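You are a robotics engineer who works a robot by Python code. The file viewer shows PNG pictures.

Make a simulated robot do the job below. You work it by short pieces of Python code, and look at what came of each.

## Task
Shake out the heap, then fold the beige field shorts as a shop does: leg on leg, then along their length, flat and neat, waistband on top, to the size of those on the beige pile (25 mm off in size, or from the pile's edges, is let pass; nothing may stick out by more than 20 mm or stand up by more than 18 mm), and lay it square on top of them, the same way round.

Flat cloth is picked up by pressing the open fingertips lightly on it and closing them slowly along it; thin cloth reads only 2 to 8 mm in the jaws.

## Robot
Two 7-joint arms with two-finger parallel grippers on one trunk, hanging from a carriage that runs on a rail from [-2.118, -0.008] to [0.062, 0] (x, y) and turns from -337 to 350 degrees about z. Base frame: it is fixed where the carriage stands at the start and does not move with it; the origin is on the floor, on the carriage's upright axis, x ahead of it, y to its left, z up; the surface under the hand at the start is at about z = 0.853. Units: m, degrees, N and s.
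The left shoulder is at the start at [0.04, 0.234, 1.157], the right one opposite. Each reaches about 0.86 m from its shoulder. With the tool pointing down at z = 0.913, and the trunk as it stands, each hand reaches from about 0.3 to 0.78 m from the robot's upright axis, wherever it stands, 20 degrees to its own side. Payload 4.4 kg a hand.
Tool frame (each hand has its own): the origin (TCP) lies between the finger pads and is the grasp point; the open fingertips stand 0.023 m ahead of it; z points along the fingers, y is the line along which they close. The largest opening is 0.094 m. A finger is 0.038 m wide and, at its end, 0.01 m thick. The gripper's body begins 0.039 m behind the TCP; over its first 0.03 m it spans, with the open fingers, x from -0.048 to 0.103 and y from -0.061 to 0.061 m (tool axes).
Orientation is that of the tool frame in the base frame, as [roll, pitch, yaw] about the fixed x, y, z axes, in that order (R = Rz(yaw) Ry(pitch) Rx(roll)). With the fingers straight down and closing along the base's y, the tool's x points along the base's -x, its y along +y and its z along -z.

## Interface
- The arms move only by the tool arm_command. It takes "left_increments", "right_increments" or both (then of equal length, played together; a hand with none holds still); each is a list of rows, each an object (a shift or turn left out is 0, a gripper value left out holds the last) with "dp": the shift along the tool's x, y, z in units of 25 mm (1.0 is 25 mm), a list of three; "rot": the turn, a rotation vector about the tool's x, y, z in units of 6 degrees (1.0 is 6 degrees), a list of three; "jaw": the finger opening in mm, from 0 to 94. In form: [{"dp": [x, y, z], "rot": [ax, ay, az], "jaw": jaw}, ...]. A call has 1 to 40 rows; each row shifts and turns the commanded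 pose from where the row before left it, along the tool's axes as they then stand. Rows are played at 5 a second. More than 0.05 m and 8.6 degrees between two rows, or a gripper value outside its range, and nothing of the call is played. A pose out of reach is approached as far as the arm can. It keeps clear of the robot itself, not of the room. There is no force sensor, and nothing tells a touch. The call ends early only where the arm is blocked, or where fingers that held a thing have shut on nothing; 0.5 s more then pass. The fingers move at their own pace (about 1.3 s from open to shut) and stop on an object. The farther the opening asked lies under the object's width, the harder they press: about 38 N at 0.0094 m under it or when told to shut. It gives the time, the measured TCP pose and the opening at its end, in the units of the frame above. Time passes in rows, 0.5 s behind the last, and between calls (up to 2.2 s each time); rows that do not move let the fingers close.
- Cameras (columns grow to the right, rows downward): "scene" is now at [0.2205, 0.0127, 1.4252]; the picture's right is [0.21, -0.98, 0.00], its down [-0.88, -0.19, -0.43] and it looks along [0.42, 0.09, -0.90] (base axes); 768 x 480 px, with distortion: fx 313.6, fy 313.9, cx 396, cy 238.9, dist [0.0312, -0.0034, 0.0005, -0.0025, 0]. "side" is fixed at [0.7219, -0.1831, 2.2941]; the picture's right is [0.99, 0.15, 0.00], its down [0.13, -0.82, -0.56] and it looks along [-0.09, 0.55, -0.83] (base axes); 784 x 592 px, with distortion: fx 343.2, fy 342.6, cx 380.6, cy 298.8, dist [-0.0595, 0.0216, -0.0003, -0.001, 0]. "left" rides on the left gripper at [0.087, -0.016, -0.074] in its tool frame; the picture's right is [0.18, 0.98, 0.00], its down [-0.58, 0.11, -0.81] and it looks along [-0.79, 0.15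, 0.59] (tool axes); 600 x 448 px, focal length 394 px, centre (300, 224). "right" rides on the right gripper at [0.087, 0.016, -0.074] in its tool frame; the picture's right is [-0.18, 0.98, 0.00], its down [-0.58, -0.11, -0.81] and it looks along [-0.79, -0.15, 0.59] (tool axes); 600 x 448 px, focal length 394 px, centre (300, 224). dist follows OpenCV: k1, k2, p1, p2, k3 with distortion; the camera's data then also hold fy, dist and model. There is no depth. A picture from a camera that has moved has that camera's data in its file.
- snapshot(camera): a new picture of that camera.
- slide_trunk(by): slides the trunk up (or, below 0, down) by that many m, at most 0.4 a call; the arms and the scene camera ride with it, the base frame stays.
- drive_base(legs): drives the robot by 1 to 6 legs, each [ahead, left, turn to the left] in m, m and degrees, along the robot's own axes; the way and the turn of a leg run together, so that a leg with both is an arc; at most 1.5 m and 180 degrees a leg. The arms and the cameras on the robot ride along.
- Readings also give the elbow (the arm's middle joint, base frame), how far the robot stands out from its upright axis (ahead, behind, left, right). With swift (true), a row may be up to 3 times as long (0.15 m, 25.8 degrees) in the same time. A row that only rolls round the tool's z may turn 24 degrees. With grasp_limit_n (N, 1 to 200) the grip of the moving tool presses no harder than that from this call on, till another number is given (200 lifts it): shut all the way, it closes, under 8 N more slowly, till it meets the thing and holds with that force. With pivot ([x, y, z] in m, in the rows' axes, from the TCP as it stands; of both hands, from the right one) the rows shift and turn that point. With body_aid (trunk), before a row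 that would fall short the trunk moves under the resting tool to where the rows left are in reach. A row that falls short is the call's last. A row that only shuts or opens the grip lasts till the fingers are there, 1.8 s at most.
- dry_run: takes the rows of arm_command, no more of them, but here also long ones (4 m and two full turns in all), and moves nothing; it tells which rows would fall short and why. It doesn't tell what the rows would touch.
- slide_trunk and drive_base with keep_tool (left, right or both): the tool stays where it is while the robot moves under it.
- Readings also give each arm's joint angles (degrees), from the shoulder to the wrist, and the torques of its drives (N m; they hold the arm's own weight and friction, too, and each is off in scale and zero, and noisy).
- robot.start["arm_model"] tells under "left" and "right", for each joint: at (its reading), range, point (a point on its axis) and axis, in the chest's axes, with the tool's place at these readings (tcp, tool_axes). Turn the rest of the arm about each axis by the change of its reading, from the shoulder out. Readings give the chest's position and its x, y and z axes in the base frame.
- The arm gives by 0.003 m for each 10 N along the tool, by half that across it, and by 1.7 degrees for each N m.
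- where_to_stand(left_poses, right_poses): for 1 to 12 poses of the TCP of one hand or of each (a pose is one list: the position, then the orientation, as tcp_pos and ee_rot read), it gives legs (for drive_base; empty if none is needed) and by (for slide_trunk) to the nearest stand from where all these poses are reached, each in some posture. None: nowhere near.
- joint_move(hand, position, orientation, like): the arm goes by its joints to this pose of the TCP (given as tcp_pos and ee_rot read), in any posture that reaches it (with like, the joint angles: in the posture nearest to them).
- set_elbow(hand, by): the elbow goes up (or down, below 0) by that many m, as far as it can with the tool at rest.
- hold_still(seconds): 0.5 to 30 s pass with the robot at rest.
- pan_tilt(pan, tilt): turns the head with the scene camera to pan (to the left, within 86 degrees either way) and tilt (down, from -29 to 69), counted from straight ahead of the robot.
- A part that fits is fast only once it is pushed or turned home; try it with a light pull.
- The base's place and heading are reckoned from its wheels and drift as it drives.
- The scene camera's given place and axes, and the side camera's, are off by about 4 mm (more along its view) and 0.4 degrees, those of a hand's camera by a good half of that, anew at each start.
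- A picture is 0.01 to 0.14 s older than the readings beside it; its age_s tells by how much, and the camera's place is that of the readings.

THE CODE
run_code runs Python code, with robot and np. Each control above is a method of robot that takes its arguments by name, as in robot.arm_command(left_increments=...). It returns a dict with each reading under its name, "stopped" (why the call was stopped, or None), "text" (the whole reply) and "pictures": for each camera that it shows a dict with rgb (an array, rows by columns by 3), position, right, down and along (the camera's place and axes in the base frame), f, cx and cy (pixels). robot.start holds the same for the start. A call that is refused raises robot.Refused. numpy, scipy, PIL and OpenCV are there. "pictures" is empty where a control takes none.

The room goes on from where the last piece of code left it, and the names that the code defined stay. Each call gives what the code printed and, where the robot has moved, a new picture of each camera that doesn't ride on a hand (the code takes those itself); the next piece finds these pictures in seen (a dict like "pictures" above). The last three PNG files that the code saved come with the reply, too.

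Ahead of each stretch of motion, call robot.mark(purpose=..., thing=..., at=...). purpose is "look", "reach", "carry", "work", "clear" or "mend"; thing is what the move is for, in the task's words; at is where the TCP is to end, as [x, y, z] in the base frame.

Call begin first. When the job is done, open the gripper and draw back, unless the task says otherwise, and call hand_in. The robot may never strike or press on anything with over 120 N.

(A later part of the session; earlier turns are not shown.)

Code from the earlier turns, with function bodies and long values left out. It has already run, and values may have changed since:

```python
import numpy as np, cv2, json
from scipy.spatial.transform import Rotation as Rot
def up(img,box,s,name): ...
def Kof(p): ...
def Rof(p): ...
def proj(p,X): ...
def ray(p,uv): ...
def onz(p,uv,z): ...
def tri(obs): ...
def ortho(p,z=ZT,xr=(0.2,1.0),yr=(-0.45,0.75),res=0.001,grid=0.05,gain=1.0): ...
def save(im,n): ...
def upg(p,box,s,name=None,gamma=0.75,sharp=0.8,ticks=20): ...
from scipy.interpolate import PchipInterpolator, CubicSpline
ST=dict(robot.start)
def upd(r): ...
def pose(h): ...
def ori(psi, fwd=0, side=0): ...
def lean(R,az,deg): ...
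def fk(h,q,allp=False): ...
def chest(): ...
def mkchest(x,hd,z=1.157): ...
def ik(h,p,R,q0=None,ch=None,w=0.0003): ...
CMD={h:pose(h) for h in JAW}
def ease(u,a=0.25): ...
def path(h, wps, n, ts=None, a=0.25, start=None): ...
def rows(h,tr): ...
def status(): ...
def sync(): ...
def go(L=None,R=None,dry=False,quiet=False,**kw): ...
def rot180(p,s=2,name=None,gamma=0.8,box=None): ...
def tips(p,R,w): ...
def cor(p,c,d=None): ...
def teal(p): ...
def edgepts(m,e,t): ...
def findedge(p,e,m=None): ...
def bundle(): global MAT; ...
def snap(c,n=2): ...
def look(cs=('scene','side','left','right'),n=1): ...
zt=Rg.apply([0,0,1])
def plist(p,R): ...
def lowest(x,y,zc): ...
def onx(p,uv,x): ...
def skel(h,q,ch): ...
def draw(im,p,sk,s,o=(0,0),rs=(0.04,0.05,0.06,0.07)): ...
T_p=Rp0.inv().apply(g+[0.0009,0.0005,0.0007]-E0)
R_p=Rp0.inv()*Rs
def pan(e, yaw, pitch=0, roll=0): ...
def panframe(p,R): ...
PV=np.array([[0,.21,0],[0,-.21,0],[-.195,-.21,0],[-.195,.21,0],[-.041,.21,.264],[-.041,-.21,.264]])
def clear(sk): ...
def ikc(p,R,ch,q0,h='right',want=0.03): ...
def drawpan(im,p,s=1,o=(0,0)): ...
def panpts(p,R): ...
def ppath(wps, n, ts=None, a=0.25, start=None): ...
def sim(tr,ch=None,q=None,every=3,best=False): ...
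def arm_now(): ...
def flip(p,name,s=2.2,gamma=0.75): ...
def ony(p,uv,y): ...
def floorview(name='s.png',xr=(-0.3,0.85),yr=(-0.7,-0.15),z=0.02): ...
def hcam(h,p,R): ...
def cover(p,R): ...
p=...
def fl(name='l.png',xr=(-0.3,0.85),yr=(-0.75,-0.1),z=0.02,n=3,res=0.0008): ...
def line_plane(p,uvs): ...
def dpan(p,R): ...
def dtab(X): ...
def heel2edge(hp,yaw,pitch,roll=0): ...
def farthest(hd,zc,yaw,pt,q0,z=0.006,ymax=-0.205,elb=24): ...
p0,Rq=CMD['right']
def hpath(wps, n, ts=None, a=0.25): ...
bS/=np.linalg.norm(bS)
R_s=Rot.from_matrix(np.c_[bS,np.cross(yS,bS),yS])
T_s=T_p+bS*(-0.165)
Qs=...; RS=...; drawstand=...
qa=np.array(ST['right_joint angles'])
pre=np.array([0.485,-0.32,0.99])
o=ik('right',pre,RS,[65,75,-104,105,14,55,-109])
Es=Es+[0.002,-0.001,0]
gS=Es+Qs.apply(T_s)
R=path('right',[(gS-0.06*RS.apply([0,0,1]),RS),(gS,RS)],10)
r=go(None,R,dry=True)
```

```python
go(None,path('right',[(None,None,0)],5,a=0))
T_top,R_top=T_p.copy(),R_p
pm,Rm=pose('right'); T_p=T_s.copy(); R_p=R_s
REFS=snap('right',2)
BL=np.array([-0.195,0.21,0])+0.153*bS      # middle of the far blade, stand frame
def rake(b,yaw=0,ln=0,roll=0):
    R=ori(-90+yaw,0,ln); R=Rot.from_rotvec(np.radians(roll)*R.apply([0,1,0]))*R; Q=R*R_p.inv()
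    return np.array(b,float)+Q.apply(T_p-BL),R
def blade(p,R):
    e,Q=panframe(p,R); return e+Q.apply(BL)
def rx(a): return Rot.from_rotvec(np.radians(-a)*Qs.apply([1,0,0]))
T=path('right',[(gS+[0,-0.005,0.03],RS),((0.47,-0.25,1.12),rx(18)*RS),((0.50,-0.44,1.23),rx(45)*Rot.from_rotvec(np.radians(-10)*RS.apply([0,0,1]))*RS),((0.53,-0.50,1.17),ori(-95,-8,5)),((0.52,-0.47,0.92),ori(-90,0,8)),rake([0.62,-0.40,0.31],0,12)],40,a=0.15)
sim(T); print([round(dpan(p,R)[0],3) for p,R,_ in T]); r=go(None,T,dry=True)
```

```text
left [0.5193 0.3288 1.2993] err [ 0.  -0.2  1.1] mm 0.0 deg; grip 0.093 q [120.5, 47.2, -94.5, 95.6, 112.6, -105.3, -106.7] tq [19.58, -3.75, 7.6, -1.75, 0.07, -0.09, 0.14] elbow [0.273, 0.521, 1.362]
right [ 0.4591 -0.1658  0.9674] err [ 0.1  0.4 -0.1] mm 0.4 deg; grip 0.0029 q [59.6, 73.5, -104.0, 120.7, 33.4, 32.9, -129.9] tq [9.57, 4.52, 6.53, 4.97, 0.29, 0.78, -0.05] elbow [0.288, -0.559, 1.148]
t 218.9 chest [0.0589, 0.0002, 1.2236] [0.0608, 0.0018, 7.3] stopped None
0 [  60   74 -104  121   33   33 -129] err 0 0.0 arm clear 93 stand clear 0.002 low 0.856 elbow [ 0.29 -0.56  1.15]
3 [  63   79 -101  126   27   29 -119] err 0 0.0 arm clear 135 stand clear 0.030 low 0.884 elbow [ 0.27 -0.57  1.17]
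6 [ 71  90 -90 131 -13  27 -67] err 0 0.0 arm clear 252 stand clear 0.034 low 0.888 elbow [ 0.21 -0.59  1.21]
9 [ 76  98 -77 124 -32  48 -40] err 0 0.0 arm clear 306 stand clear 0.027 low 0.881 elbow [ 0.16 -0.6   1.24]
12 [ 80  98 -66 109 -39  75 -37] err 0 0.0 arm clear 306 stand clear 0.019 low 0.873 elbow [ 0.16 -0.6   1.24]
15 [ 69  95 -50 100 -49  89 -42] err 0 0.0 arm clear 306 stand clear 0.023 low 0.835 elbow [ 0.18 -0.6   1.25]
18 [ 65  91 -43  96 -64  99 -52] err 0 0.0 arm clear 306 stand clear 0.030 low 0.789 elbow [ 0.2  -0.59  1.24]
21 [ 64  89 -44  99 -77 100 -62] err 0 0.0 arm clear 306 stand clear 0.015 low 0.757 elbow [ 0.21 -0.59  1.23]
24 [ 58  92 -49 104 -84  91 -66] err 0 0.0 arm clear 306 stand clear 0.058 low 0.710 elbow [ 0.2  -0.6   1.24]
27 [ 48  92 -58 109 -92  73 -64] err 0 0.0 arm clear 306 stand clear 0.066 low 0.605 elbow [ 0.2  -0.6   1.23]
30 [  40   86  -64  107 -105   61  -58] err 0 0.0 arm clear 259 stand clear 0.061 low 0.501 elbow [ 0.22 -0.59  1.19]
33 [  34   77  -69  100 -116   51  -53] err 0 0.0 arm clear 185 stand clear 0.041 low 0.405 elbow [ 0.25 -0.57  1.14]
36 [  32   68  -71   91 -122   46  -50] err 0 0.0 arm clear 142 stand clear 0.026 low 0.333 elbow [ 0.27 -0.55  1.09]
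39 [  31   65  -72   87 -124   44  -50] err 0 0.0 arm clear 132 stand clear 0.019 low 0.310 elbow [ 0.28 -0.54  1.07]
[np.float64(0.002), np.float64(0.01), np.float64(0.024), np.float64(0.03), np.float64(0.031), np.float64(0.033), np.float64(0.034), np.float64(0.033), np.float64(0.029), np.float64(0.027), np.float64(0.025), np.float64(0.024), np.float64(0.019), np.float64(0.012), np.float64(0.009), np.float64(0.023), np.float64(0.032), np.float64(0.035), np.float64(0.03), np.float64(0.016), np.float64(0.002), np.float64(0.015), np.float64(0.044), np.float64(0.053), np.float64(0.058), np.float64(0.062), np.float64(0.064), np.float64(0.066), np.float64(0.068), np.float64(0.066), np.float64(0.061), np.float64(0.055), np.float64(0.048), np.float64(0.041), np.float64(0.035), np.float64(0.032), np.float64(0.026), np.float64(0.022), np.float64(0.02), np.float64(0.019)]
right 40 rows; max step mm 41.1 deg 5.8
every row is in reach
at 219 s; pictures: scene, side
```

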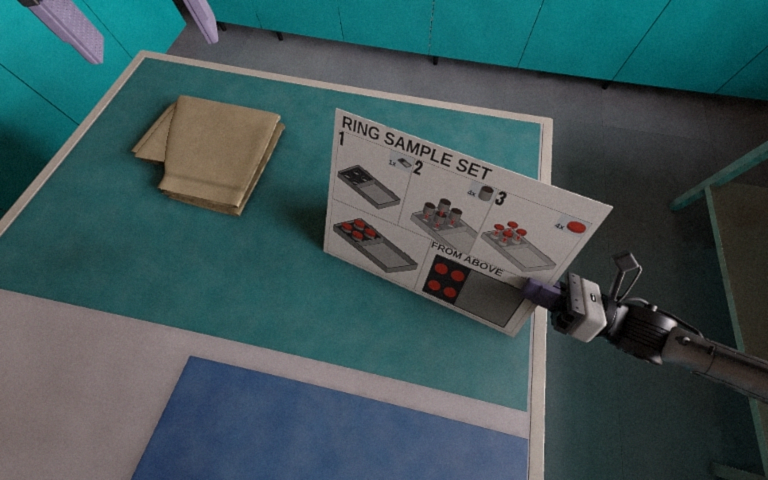

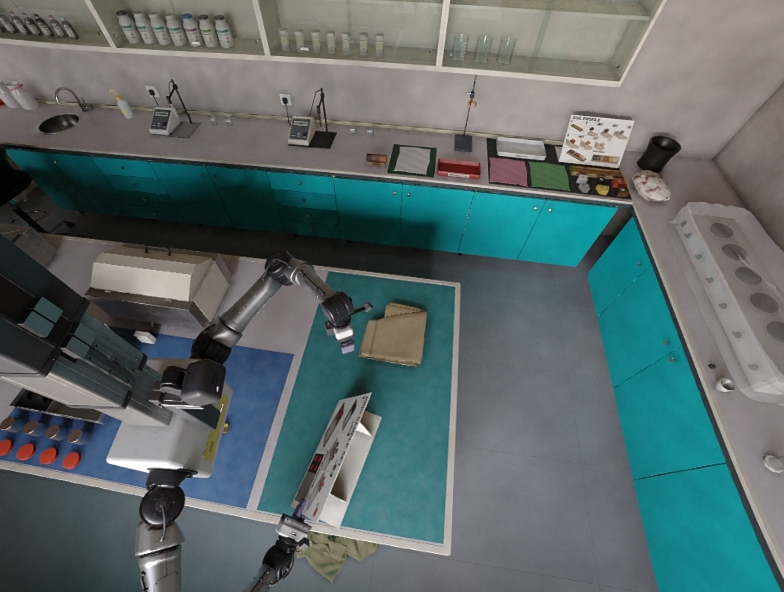

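```python
T=path('right',[(gS+[0,-0.005,0.035],RS),((0.50,-0.25,1.15),rx(20)*RS),((0.56,-0.42,1.29),rx(50)*Rot.from_rotvec(np.radians(-10)*RS.apply([0,0,1]))*RS),((0.58,-0.50,1.27),ori(-95,-3,12)),((0.57,-0.50,1.0),ori(-90,0,10)),rake([0.64,-0.43,0.36],0,13)],40,a=0.15)
sim(T); print([float(round(dpan(p,R)[0],3)) for p,R,_ in T]); r=go(None,T,dry=True)
```

```text
0 [  60   74 -104  121   33   33 -129] err 0 0.0 arm clear 93 stand clear 0.002 low 0.856 elbow [ 0.29 -0.56  1.15]
3 [  63   79 -101  126   27   28 -118] err 0 0.0 arm clear 138 stand clear 0.035 low 0.889 elbow [ 0.27 -0.57  1.17]
6 [ 72  88 -88 129 -15  27 -61] err 0 0.0 arm clear 260 stand clear 0.046 low 0.900 elbow [ 0.22 -0.59  1.21]
9 [ 79  91 -73 120 -37  51 -29] err 0 0.0 arm clear 306 stand clear 0.049 low 0.903 elbow [ 0.21 -0.59  1.23]
12 [ 85  85 -60 100 -47  83 -24] err 0 0.0 arm clear 306 stand clear 0.058 low 0.912 elbow [ 0.24 -0.59  1.23]
15 [103  80 -72  88 -58 100 -34] err 0 0.0 arm clear 306 stand clear 0.067 low 0.884 elbow [ 0.27 -0.58  1.25]
18 [114  78 -84  84 -70 106 -51] err 0 0.0 arm clear 306 stand clear 0.089 low 0.858 elbow [ 0.27 -0.57  1.27]
21 [117  79 -88  88 -84 107 -64] err 0 0.0 arm clear 306 stand clear 0.072 low 0.861 elbow [ 0.27 -0.57  1.27]
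24 [111  82 -89  94 -88 101 -67] err 0 0.0 arm clear 306 stand clear 0.085 low 0.819 elbow [ 0.25 -0.58  1.25]
27 [ 97  87 -94 100 -92  84 -68] err 0 0.0 arm clear 306 stand clear 0.091 low 0.690 elbow [ 0.23 -0.59  1.23]
30 [ 83  86 -98 100 -97  66 -67] err 0 0.0 arm clear 305 stand clear 0.093 low 0.569 elbow [ 0.24 -0.59  1.21]
33 [  72   80 -103   97 -104   50  -60] err 0 0.0 arm clear 243 stand clear 0.075 low 0.464 elbow [ 0.26 -0.58  1.19]
36 [  63   73 -105   92 -112   39  -51] err 0 0.0 arm clear 186 stand clear 0.053 low 0.386 elbow [ 0.29 -0.56  1.16]
39 [  61   71 -106   90 -115   36  -48] err 0 0.0 arm clear 170 stand clear 0.049 low 0.360 elbow [ 0.3  -0.55  1.14]
[0.002, 0.011, 0.026, 0.035, 0.039, 0.042, 0.046, 0.049, 0.049, 0.049, 0.053, 0.056, 0.058, 0.055, 0.048, 0.067, 0.082, 0.089, 0.089, 0.082, 0.069, 0.072, 0.085, 0.083, 0.085, 0.087, 0.09, 0.091, 0.093, 0.094, 0.093, 0.089, 0.083, 0.075, 0.066, 0.059, 0.053, 0.052, 0.05, 0.049]
right 40 rows; max step mm 46.8 deg 6.3
every row is in reach
at 219 s; pictures: scene, side
```

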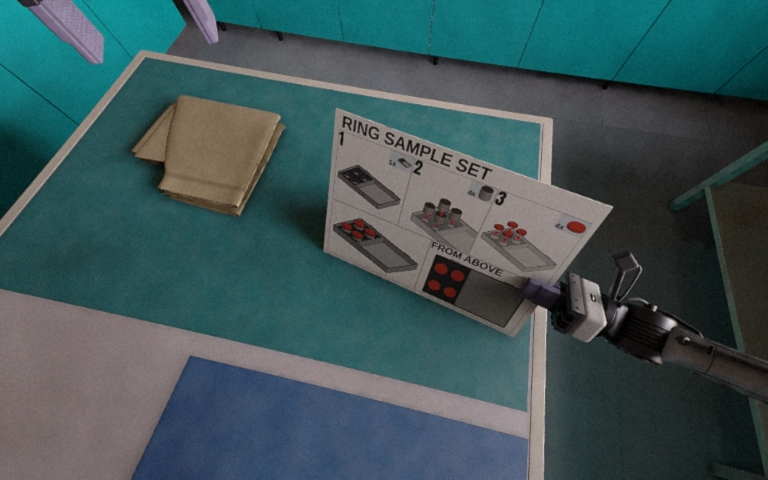

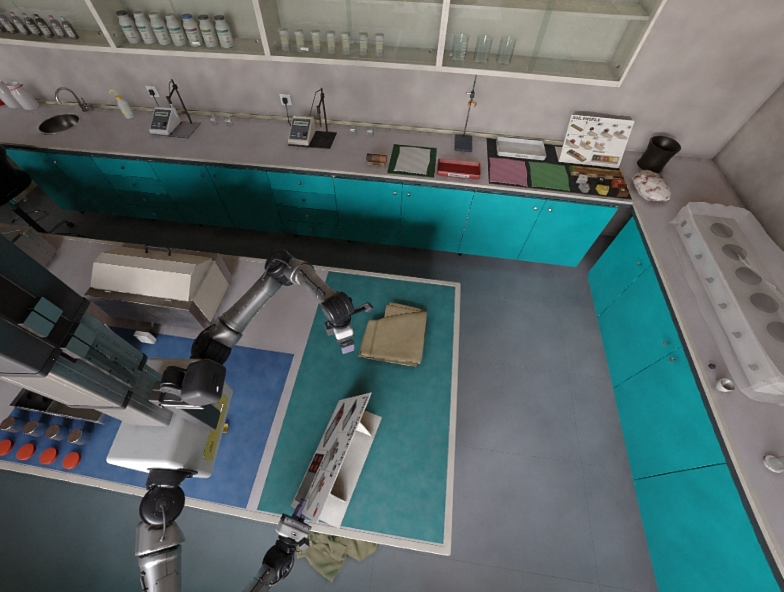

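```python
robot.mark(purpose='mend',thing='lower the card stand as a long rake to the fallen shorts',at=list(T[-1][0]))
Ta=path('right',[(gS+[0,-0.005,0.035],RS),((0.485,-0.21,1.09),rx(11)*RS)],7)
go(None,Ta); a=snap('right',1); save(np.hstack([REFS['rgb'][:300],a['rgb'][:300]]),'r.png')
S=look(('scene',),2); e,Q=panframe(*pose('right')); save(drawstand(S['scene'],e,Q,(300,40,740,380),2.7),'a.png')
```

```text
left [0.5191 0.3288 1.2992] err [-0.2 -0.2  1. ] mm 0.0 deg; grip 0.093 q [120.5, 47.2, -94.5, 95.6, 112.6, -105.3, -106.7] tq [19.93, -3.3, 7.78, -1.86, 0.11, -0.12, 0.07] elbow [0.273, 0.521, 1.362]
right [ 0.4853 -0.2103  1.0889] err [ 0.3 -0.3 -1.1] mm 0.8 deg; grip 0.0028 q [87.0, 86.4, -106.2, 128.1, -8.8, 26.2, -69.3] tq [9.61, -0.84, 8.56, 4.01, 0.73, 0.36, -0.18] elbow [0.23, -0.589, 1.212]
t 220.8 chest [0.0587, 0.0002, 1.2235] [0.0608, 0.0018, 7.3] stopped None
at 221 s; pictures: scene, side, r.png, a.png
```

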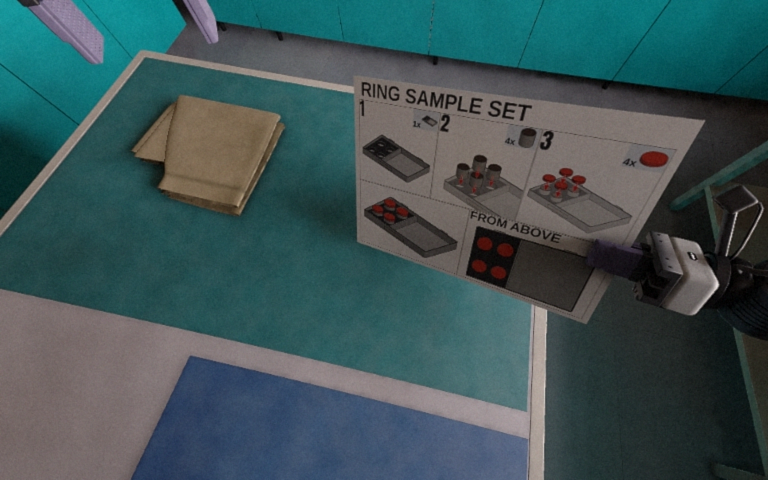

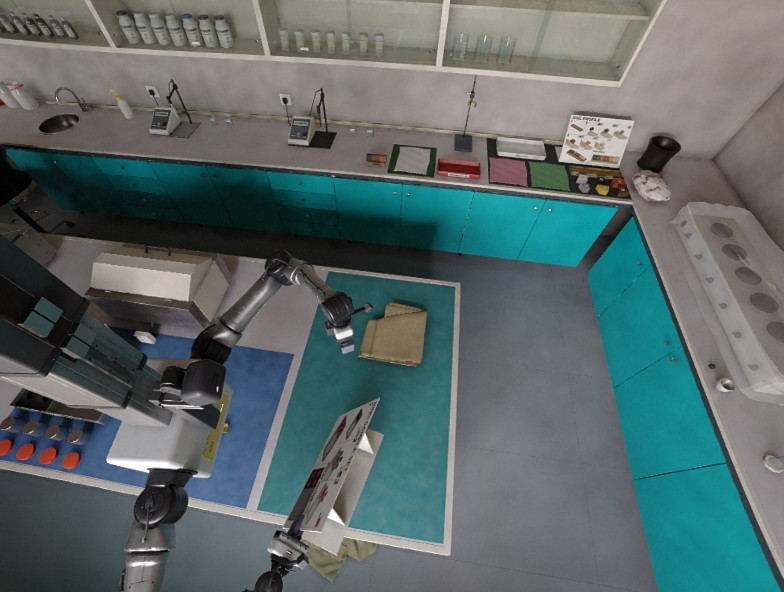

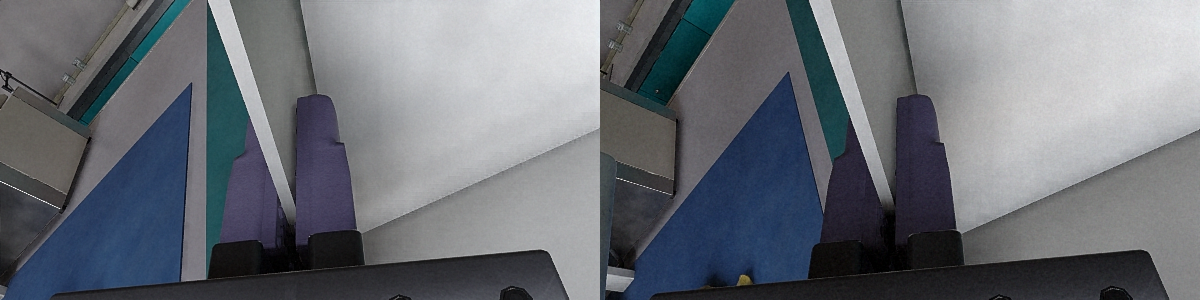

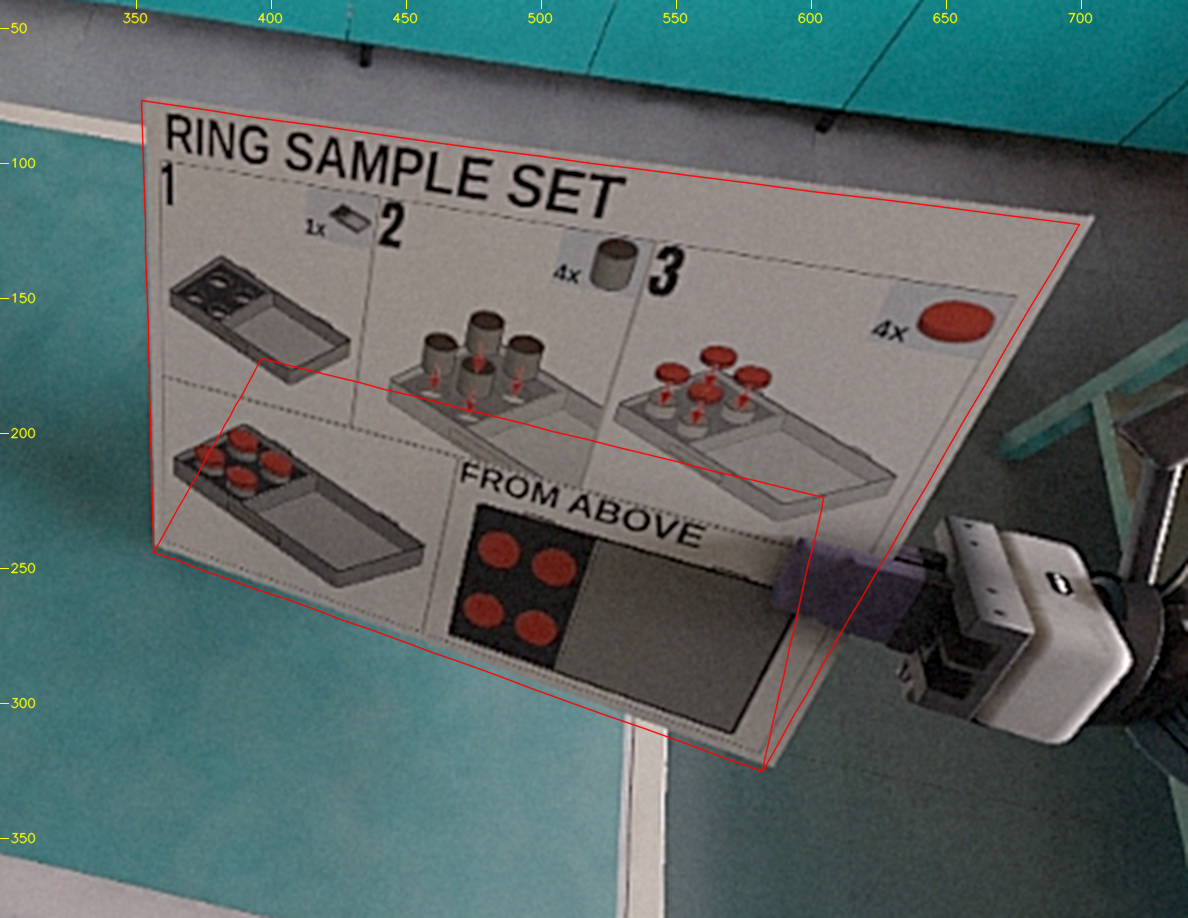

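```python
T=path('right',[((0.505,-0.26,1.16),rx(22)*RS),((0.56,-0.42,1.29),rx(50)*Rot.from_rotvec(np.radians(-10)*RS.apply([0,0,1]))*RS),((0.58,-0.50,1.27),ori(-95,-3,12)),((0.57,-0.50,1.0),ori(-90,0,10)),rake([0.68,-0.42,0.32],0,14)],38,a=0.15)
print(min(dpan(p,R)[0] for p,R,_ in T)); r=go(None,T,dry=True)
if 'every row' in r['text']:
    go(None,T); arm_now()
    if not ST['stopped']:
        CMD['left']=pose('left')
        L=path('left',[((0.53,-0.05,1.25),ori(-212,-22,4)),((0.51,-0.30,1.185),ori(-246,-48,6))],22)
        r=go(L,dry=True)
        if 'every row' in r['text']:
            go(L,quiet=True)
            chl=(np.array([0.0588,0.0002,1.028]),chest()[1]); c=clear(skel('right',ST['right_joint angles'],chl)); print('clear when down',c)
            if c>0.03:
                upd(robot.slide_trunk(by=1.028-ST['chest position'][2])); sync(); status(); arm_now(); print(blade(*pose('right'))); F6=fl(); floorview()
```

```text
0.039368211547752024
right 38 rows; max step mm 45.6 deg 6.1
every row is in reach
left [0.5191 0.3288 1.2992] err [-0.2 -0.2  1. ] mm 0.0 deg; grip 0.093 q [120.4, 47.2, -94.5, 95.8, 112.6, -105.2, -106.6] tq [19.11, -3.0, 7.64, -2.22, 0.12, -0.11, 0.12] elbow [0.273, 0.521, 1.363]
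right [ 0.5821 -0.4396  0.7133] err [ 0.1  0.4 -0.7] mm 0.1 deg; grip 0.0028 q [66.1, 60.4, -119.5, 77.7, -108.2, 27.2, -47.6] tq [14.61, 4.77, 6.53, 0.0, -0.19, -0.08, -0.21] elbow [0.353, -0.512, 1.126]
t 228.7 chest [0.0587, 0.0002, 1.225] [0.0608, 0.0018, 7.3] stopped None
arm clear 152 mm; stand clear 0.039 low 0.3189; edge [ 0.7921 -0.4734  0.5633] [ 31.2 -12.  -97.1] trunk gap 222 mm
left 22 rows; max step mm 39.0 deg 6.6
every row is in reach
clear when down 0.09837610084219484
left [ 0.509  -0.2998  0.9883] err [0. 0. 0.] mm 0.0 deg; grip 0.093 q [98.0, -18.1, -86.7, 76.8, 80.3, -46.9, -148.9] tq [19.5, 3.95, 8.25, -0.43, -0.19, 0.66, 0.13] elbow [0.427, 0.138, 1.078]
right [ 0.5825 -0.44    0.5174] err [0. 0. 0.] mm 0.0 deg; grip 0.0028 q [66.8, 60.3, -120.5, 77.7, -107.7, 26.8, -47.6] tq [14.35, 4.35, 6.49, -0.25, -0.27, -0.17, -0.16] elbow [0.354, -0.512, 0.931]
t 236.6 chest [0.0589, 0.0002, 1.0283] [0.0608, 0.0018, 7.3] stopped None
arm clear 99 mm; stand clear 0.075 low 0.1230; edge [ 0.7924 -0.4742  0.3674] [ 31.1 -12.  -97.1] trunk gap 25 mm
[ 0.67980292 -0.4194525   0.12325892]
at 237 s; pictures: scene, side, l.png, s.png
```

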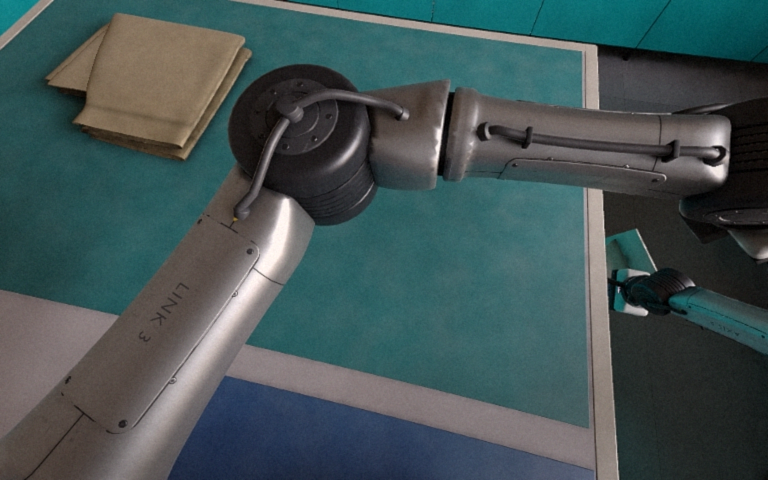

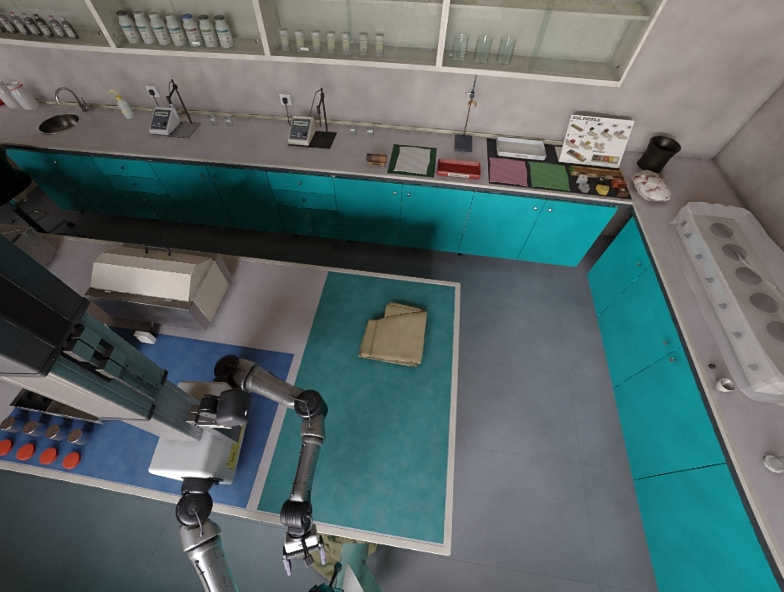

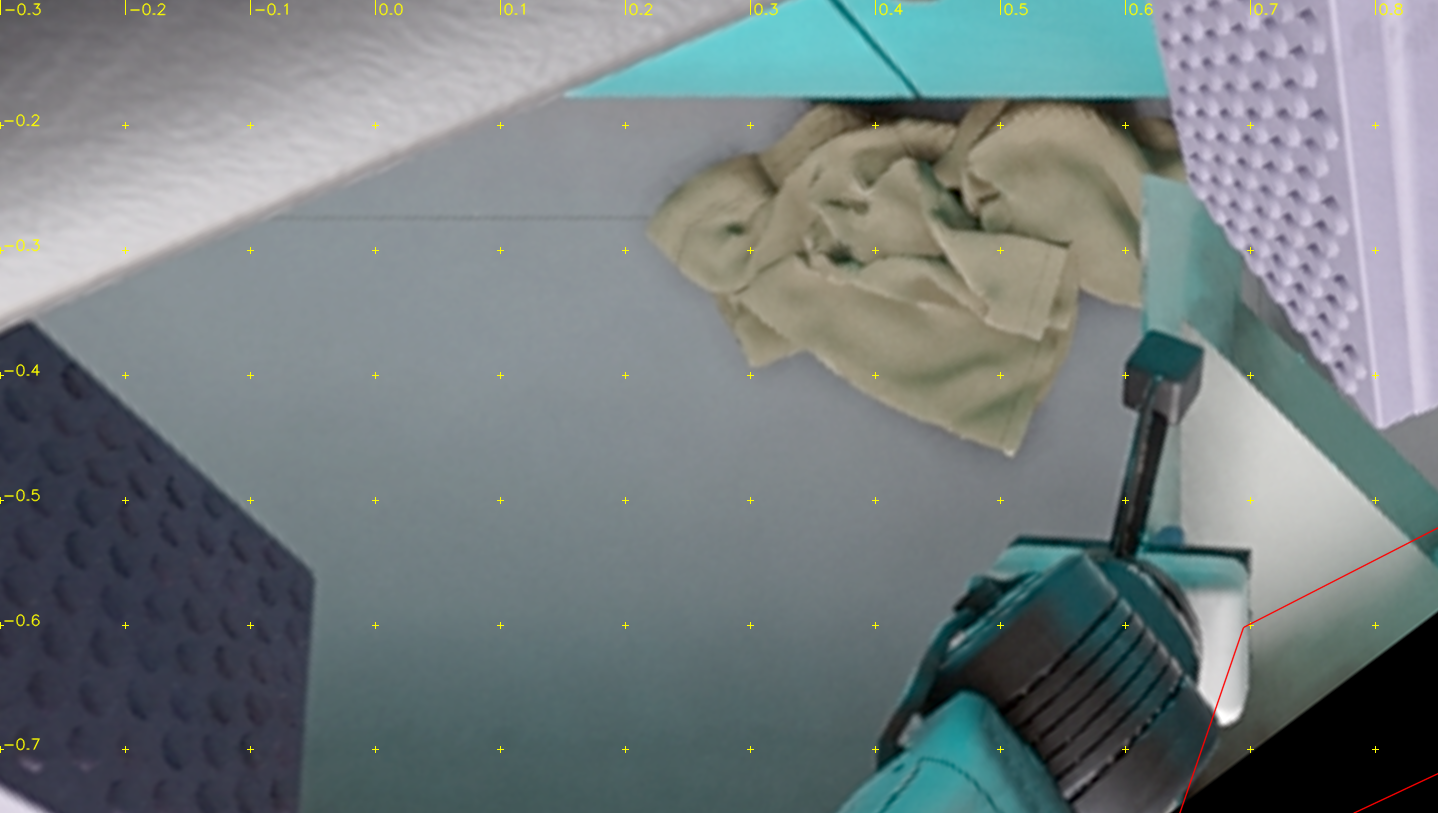

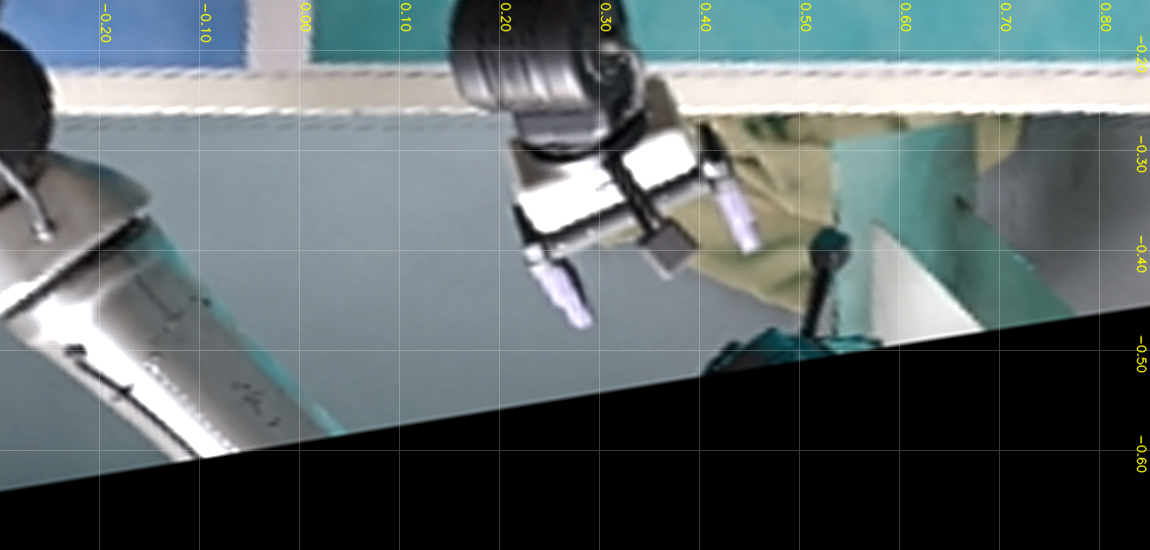

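```python
def rpath(wps,n,ts=None,a=0.25,start=None):
    global RK
    W=np.array([start if start is not None else RK]+[list(w)+[0]*(6-len(w)) for w in wps],float)
    if ts is None: ts=np.cumsum(np.maximum(np.maximum(np.linalg.norm(np.diff(W[:,:3],axis=0),axis=1)/0.05,np.linalg.norm(np.diff(W[:,3:],axis=0),axis=1)/8.6),1e-3))
    ts=np.r_[0,ts]/ts[-1]; u=np.arange(1,n+1)/n
    if a: u=np.clip(ease(u,a),0,1)
    return [(*rake(w[:3],*w[3:]),0.) for w in PchipInterpolator(ts,W)(u)]
def bends():
    e,Q=panframe(*pose('right')); W=Q.apply(PV)+e; print('blade ends: inner',np.round(W[4],4),'outer',np.round(W[3],4),'foot corner',np.round(W[0],4))
RK=[*blade(*CMD['right']),0,14,0]
T=rpath([(0.765,-0.37,0.07,8,22),(0.77,-0.352,0.02,10,23),(0.765,-0.352,-0.006,10,22)],14,ts=[0.5,0.78,1])
q=sim(T)
T2=rpath([(0.60,-0.352,-0.006,12,12),(0.40,-0.39,-0.004,18,5),(0.15,-0.47,-0.003,18,3)],36,start=[0.765,-0.352,-0.006,10,22,0])
sim(T2,q=q)
r=go(None,T,dry=True); go(None,T+T2[1::2],dry=True);
```

```text
0 [  67   60 -120   78 -109   26  -47] err 0 0.0 arm clear 99 stand clear 0.073 low 0.122 elbow [ 0.35 -0.51  0.93]
3 [  61   56 -116   71 -112   22  -48] err 0 0.0 arm clear 91 stand clear 0.052 low 0.105 elbow [ 0.36 -0.49  0.9 ]
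6 [  54   49 -113   60 -109   15  -56] err 0 0.0 arm clear 76 stand clear 0.031 low 0.070 elbow [ 0.37 -0.46  0.86]
9 [  45   41 -106   44  -86   11  -84] err 0 0.0 arm clear 57 stand clear 0.018 low 0.019 elbow [ 0.37 -0.42  0.81]
12 [  43   35 -105   33  -61   13 -109] err 0 0.0 arm clear 41 stand clear 0.020 low -0.005 elbow [ 0.37 -0.39  0.78]
13 [  43   35 -105   33  -60   13 -110] err 0 0.0 arm clear 40 stand clear 0.020 low -0.006 elbow [ 0.37 -0.39  0.78]
0 [  43   35 -105   33  -61   13 -109] err 0 0.0 arm clear 41 stand clear 0.020 low -0.006 elbow [ 0.37 -0.39  0.78]
3 [  44   38 -107   39  -73   13  -95] err 0 0.0 arm clear 50 stand clear 0.019 low -0.006 elbow [ 0.37 -0.4   0.8 ]
6 [  45   42 -108   49  -95   15  -74] err 0 0.0 arm clear 59 stand clear 0.019 low -0.006 elbow [ 0.36 -0.43  0.81]
9 [  45   47 -108   60 -111   19  -58] err 0 0.0 arm clear 66 stand clear 0.018 low -0.006 elbow [ 0.35 -0.45  0.83]
12 [  44   52 -109   70 -122   22  -49] err 0 0.0 arm clear 73 stand clear 0.019 low -0.006 elbow [ 0.33 -0.48  0.84]
15 [  42   56 -109   77 -129   23  -45] err 0 0.0 arm clear 78 stand clear 0.032 low -0.005 elbow [ 0.32 -0.5   0.85]
18 [  39   61 -110   83 -137   24  -41] err 0 0.0 arm clear 84 stand clear 0.049 low -0.004 elbow [ 0.29 -0.52  0.86]
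21 [  34   64 -111   89 -151   23  -29] err 0 0.0 arm clear 88 stand clear 0.066 low -0.004 elbow [ 0.27 -0.54  0.87]
24 [  21   68 -101   92 -162   23  -23] err 0 0.0 arm clear 90 stand clear 0.085 low -0.003 elbow [ 0.23 -0.55  0.87]
27 [ -15   69  -63   93 -162   23  -36] err 0 0.0 arm clear 92 stand clear 0.106 low -0.003 elbow [ 0.15 -0.57  0.87]
30 [ -36   66  -42   92 -162   21  -45] err 0 0.0 arm clear 92 stand clear 0.088 low -0.003 elbow [ 0.09 -0.57  0.87]
33 [ -43   63  -35   91 -162   20  -50] err 0 0.0 arm clear 93 stand clear 0.098 low -0.003 elbow [ 0.07 -0.57  0.88]
35 [ -45   63  -33   91 -161   19  -51] err 0 0.0 arm clear 93 stand clear 0.100 low -0.003 elbow [ 0.06 -0.56  0.88]
right 14 rows; max step mm 20.2 deg 2.4
every row is in reach
right 32 rows; max step mm 43.7 deg 2.7
every row is in reach
at 237 s; pictures: scene, side
```

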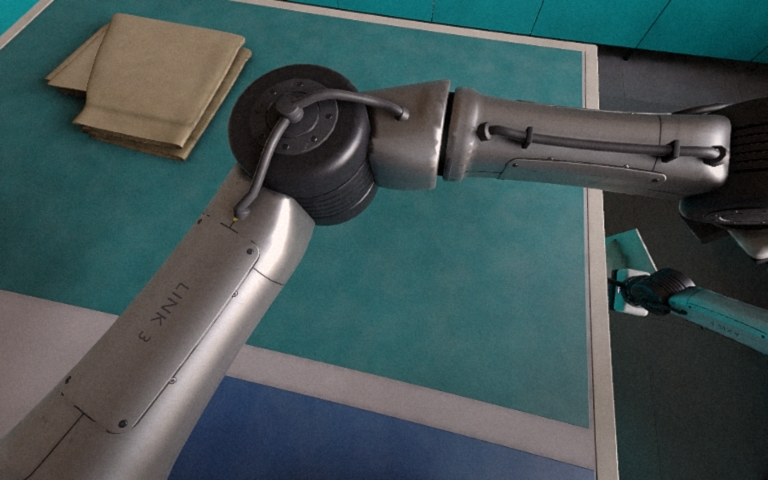

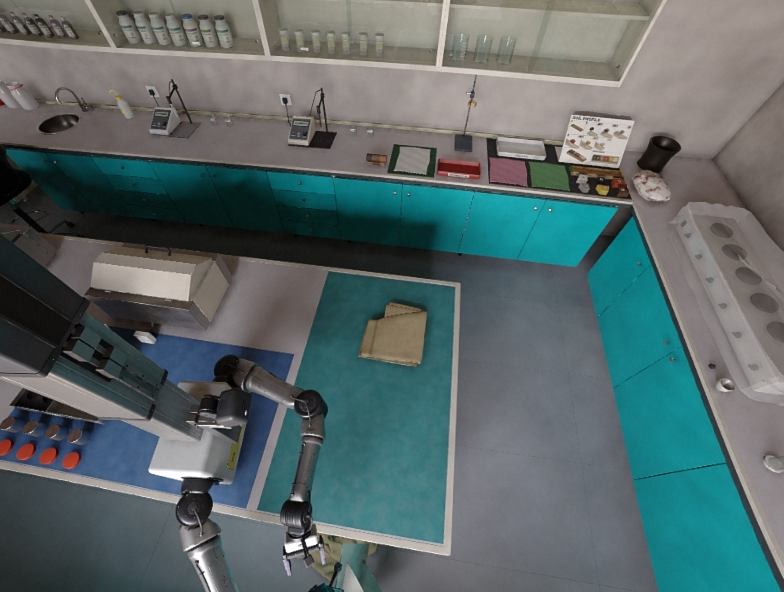

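```python
W1=[0.775,-0.347,-0.007,8,23.5,0]
T=rpath([(0.775,-0.37,0.07,7,23),(0.783,-0.348,0.02,8,24.5),W1],14,ts=[0.5,0.78,1])
sim(T[-3:],every=1); r=go(None,T,dry=True)
if 'every row' in r['text']:
    robot.mark(purpose='mend',thing='rake the fallen shorts within reach of the scoop',at=list(T[-1][0]))
    go(None,T); RK=W1; arm_now(); bends(); floorview()
```

```text
0 [  52   30 -145   36 -130   -6   -5] err 0 0.0 arm clear 35 stand clear 0.013 low -0.002 elbow [ 0.4  -0.36  0.8 ]
1 [  51   29 -145   34 -137   -7    2] err 0 0.0 arm clear 31 stand clear 0.013 low -0.006 elbow [ 0.4  -0.36  0.8 ]
2 [  51   29 -145   33 -139   -7    5] err 0 0.0 arm clear 30 stand clear 0.012 low -0.007 elbow [ 0.4  -0.36  0.8 ]
right 14 rows; max step mm 21.5 deg 2.5
every row is in reach
left [ 0.5093 -0.3006  0.987 ] err [ 0.3 -0.8 -1.3] mm 0.0 deg; grip 0.093 q [97.8, -18.2, -86.9, 76.7, 80.2, -46.7, -149.0] tq [19.9, 3.8, 8.77, -0.32, -0.2, 0.67, 0.15] elbow [0.427, 0.137, 1.078]
right [ 0.617  -0.3914  0.367 ] err [-0.7 -2.1  1.6] mm 1.4 deg; grip 0.0028 q [40.5, 34.9, -100.7, 34.0, -71.6, 9.8, -100.3] tq [13.11, 5.47, 3.08, -0.33, -0.09, 0.15, 0.02] elbow [0.359, -0.387, 0.779]
t 239.7 chest [0.0584, -0.0002, 1.0295] [0.0608, 0.0018, 7.3] stopped None
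arm clear 40 mm; stand clear 0.013 low -0.0018; edge [ 0.8542 -0.3917  0.2599] [  41.2  -21.3 -103.2] trunk gap 27 mm
blade ends: inner [ 0.7603 -0.1963 -0.0018] outer [ 0.8049 -0.4987 -0.0014] foot corner [ 0.9417 -0.3791  0.0694]
at 240 s; pictures: scene, side, s.png
```

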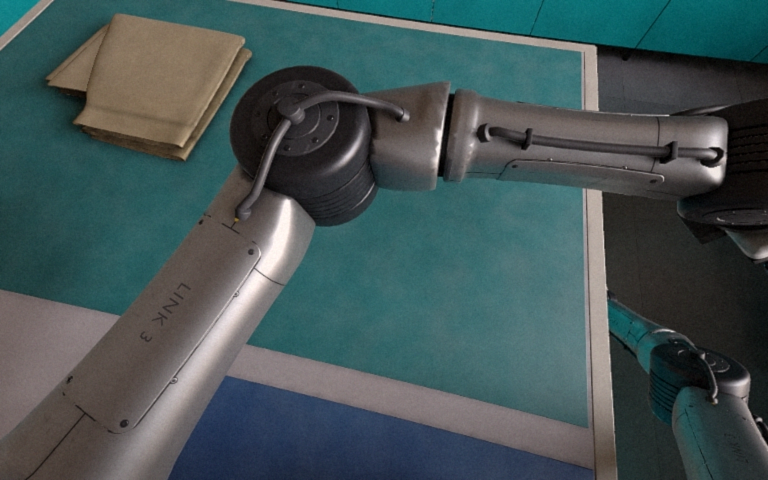

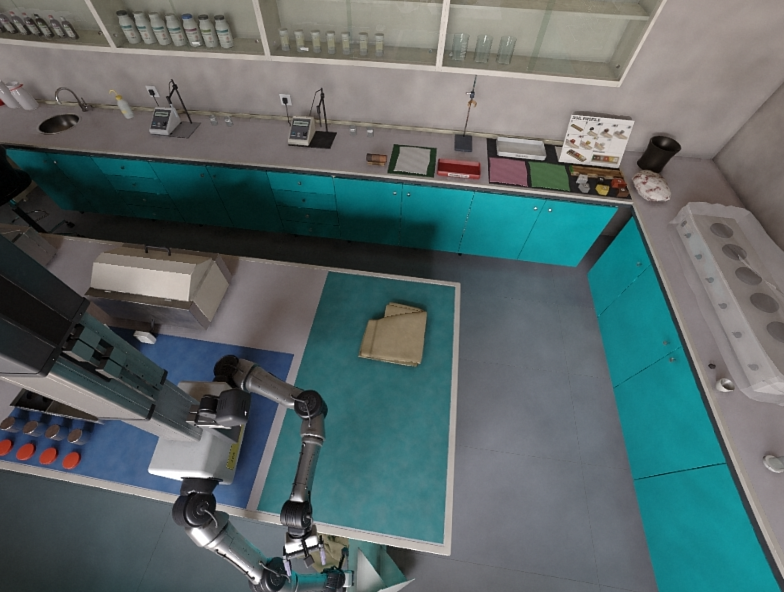

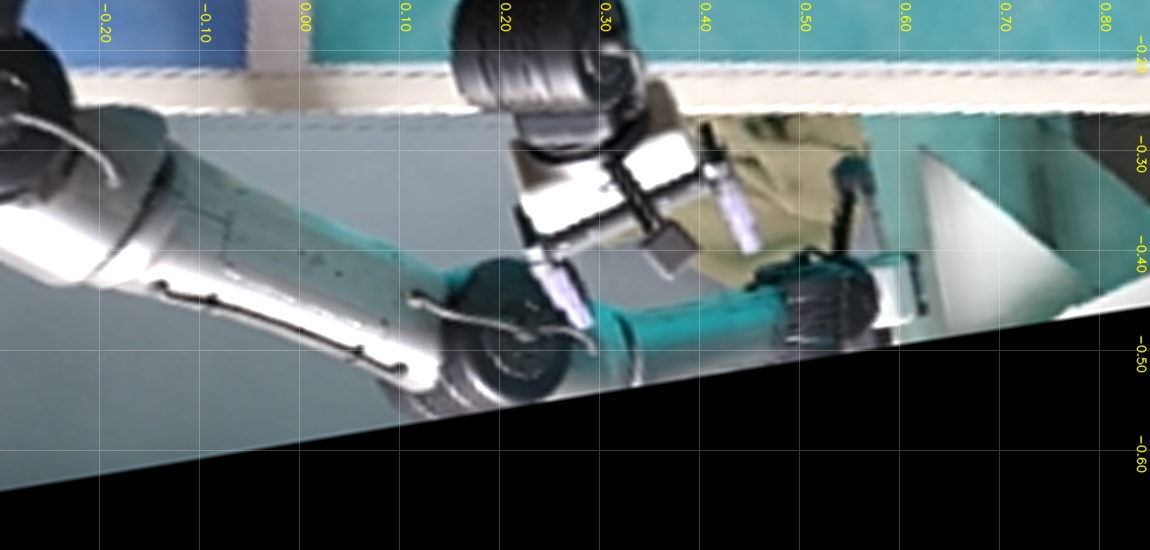

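```python
W2=[0.50,-0.358,-0.0065,16,7,0]
T=rpath([(0.74,-0.346,-0.011,9,20),(0.62,-0.349,-0.009,13,13),W2],22)
sim(T,every=4); r=go(None,T,dry=True)
if 'every row' in r['text']:
    go(None,T); RK=W2; arm_now(); bends(); F7=fl()
```

```text
0 [  41   34 -101   33  -71   12 -100] err 0 0.0 arm clear 37 stand clear 0.012 low -0.008 elbow [ 0.36 -0.38  0.78]
4 [  43   37 -105   39  -82   14  -87] err 0 0.0 arm clear 48 stand clear 0.012 low -0.011 elbow [ 0.36 -0.4   0.79]
8 [  44   44 -106   53 -103   17  -68] err 0 0.0 arm clear 61 stand clear 0.014 low -0.010 elbow [ 0.35 -0.44  0.81]
12 [  43   49 -106   64 -115   21  -58] err 0 0.0 arm clear 69 stand clear 0.017 low -0.009 elbow [ 0.34 -0.46  0.83]
16 [  42   53 -106   72 -122   24  -52] err 0 0.0 arm clear 75 stand clear 0.021 low -0.008 elbow [ 0.33 -0.48  0.84]
20 [  41   55 -107   76 -126   25  -49] err 0 0.0 arm clear 77 stand clear 0.025 low -0.007 elbow [ 0.32 -0.49  0.84]
21 [  41   55 -107   76 -126   25  -49] err 0 0.0 arm clear 77 stand clear 0.025 low -0.007 elbow [ 0.32 -0.49  0.84]
right 22 rows; max step mm 10.8 deg 1.3
every row is in reach
left [ 0.5108 -0.3003  0.9878] err [ 1.8 -0.5 -0.5] mm 0.1 deg; grip 0.093 q [97.9, -18.2, -86.7, 76.6, 80.3, -46.9, -149.1] tq [20.63, 2.96, 8.49, -0.27, -0.02, 0.57, 0.07] elbow [0.427, 0.137, 1.078]
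right [ 0.4636 -0.3916  0.3966] err [ 5.4 -0.8  0.1] mm 2.9 deg; grip 0.0034 q [44.9, 54.7, -113.2, 76.7, -133.2, 21.0, -38.6] tq [7.65, 8.53, 2.02, 3.12, -0.11, 0.94, -0.5] elbow [0.326, -0.493, 0.85]
t 244.5 chest [0.06, 0.0002, 1.0281] [0.0608, 0.0018, 7.3] stopped None
arm clear 77 mm; stand clear 0.021 low -0.0037; edge [ 0.6642 -0.3717  0.232 ] [ 46.2  -8.4 -95. ] trunk gap 25 mm
blade ends: inner [ 0.4831 -0.2071 -0.0037] outer [ 0.5653 -0.5015 -0.0035] foot corner [ 0.6987 -0.3622  0.0251]
at 245 s; pictures: scene, side, l.png
```

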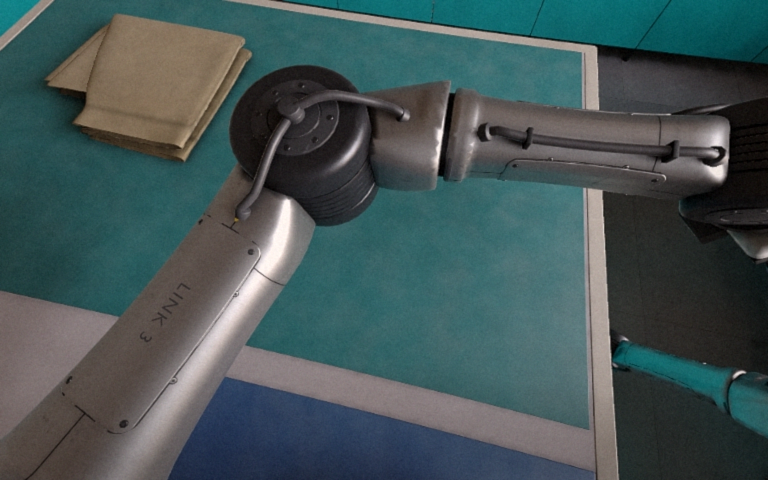

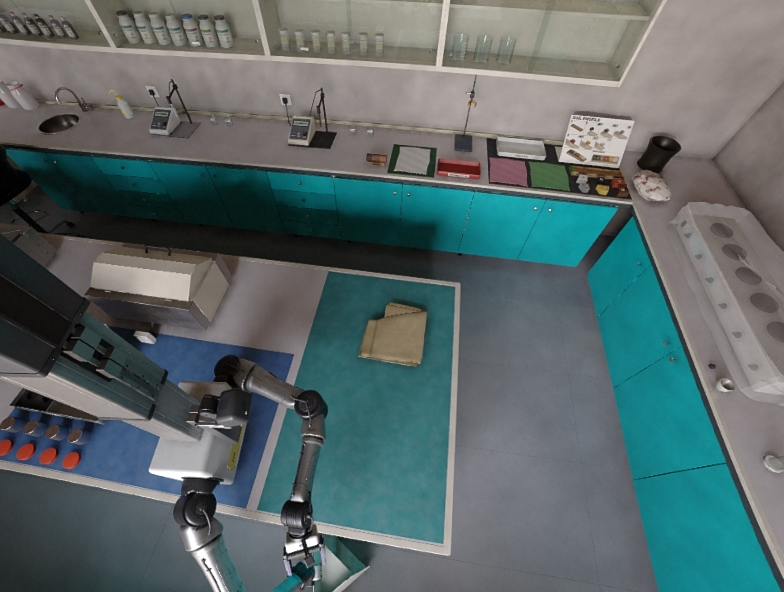

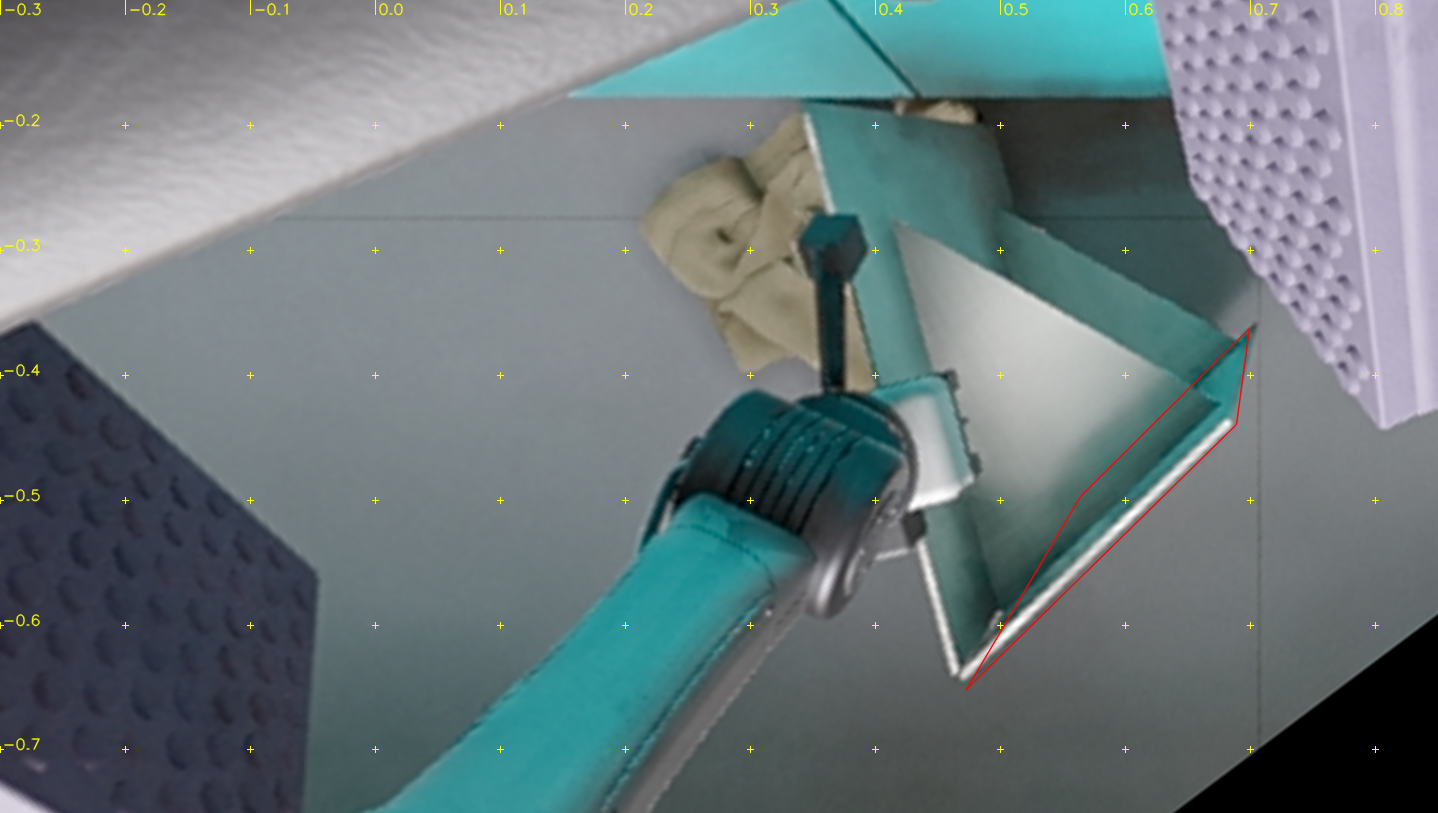

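```python
W3=[0.24,-0.415,-0.0045,32,4,0]
T=rpath([(0.39,-0.362,-0.005,26,5),W3],20)
sim(T,every=4); r=go(None,T,dry=True)
if 'every row' in r['text']:
    go(None,T); RK=W3; arm_now(); bends(); F8=fl()
```

```text
0 [  45   55 -114   77 -127   23  -44] err 0 0.0 arm clear 78 stand clear 0.025 low -0.007 elbow [ 0.33 -0.49  0.85]
4 [  43   57 -114   82 -135   24  -42] err 0 0.0 arm clear 80 stand clear 0.030 low -0.006 elbow [ 0.32 -0.5   0.85]
8 [  39   61 -115   89 -149   25  -35] err 0 0.0 arm clear 84 stand clear 0.039 low -0.005 elbow [ 0.29 -0.52  0.86]
12 [  31   65 -111   93 -162   25  -30] err 0 0.0 arm clear 87 stand clear 0.060 low -0.005 elbow [ 0.26 -0.54  0.86]
16 [  -1   69  -77   94 -162   25  -45] err 0 0.0 arm clear 89 stand clear 0.065 low -0.005 elbow [ 0.18 -0.56  0.86]
19 [ -10   68  -68   94 -162   24  -49] err 0 0.0 arm clear 90 stand clear 0.065 low -0.005 elbow [ 0.16 -0.56  0.86]
right 20 rows; max step mm 17.5 deg 1.7
every row is in reach
left [ 0.5109 -0.2999  0.9874] err [ 1.9 -0.1 -0.9] mm 0.1 deg; grip 0.093 q [98.0, -18.2, -86.7, 76.6, 80.4, -46.9, -149.1] tq [20.62, 3.54, 8.39, -0.48, 0.0, 0.54, 0.12] elbow [0.427, 0.137, 1.077]
right [ 0.2279 -0.4461  0.4002] err [ 1.1  0.7 -0.3] mm 4.0 deg; grip 0.0039 q [-9.2, 68.8, -69.4, 93.8, -167.0, 22.9, -39.9] tq [-0.76, 13.44, 0.38, 2.01, -30.75, 0.91, 0.05] elbow [0.159, -0.564, 0.865]
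t 249.0 chest [0.0601, 0.0005, 1.0272] [0.0608, 0.0018, 7.3] stopped None
arm clear 89 mm; stand clear 0.066 low -0.0040; edge [ 0.4083 -0.387   0.2221] [ 59.   -5.  -92.9] trunk gap 24 mm
blade ends: inner [ 0.1803 -0.2747 -0.0036] outer [ 0.3267 -0.5431 -0.004 ] foot corner [ 0.4268 -0.3766  0.0132]
at 249 s; pictures: scene, side, l.png
```

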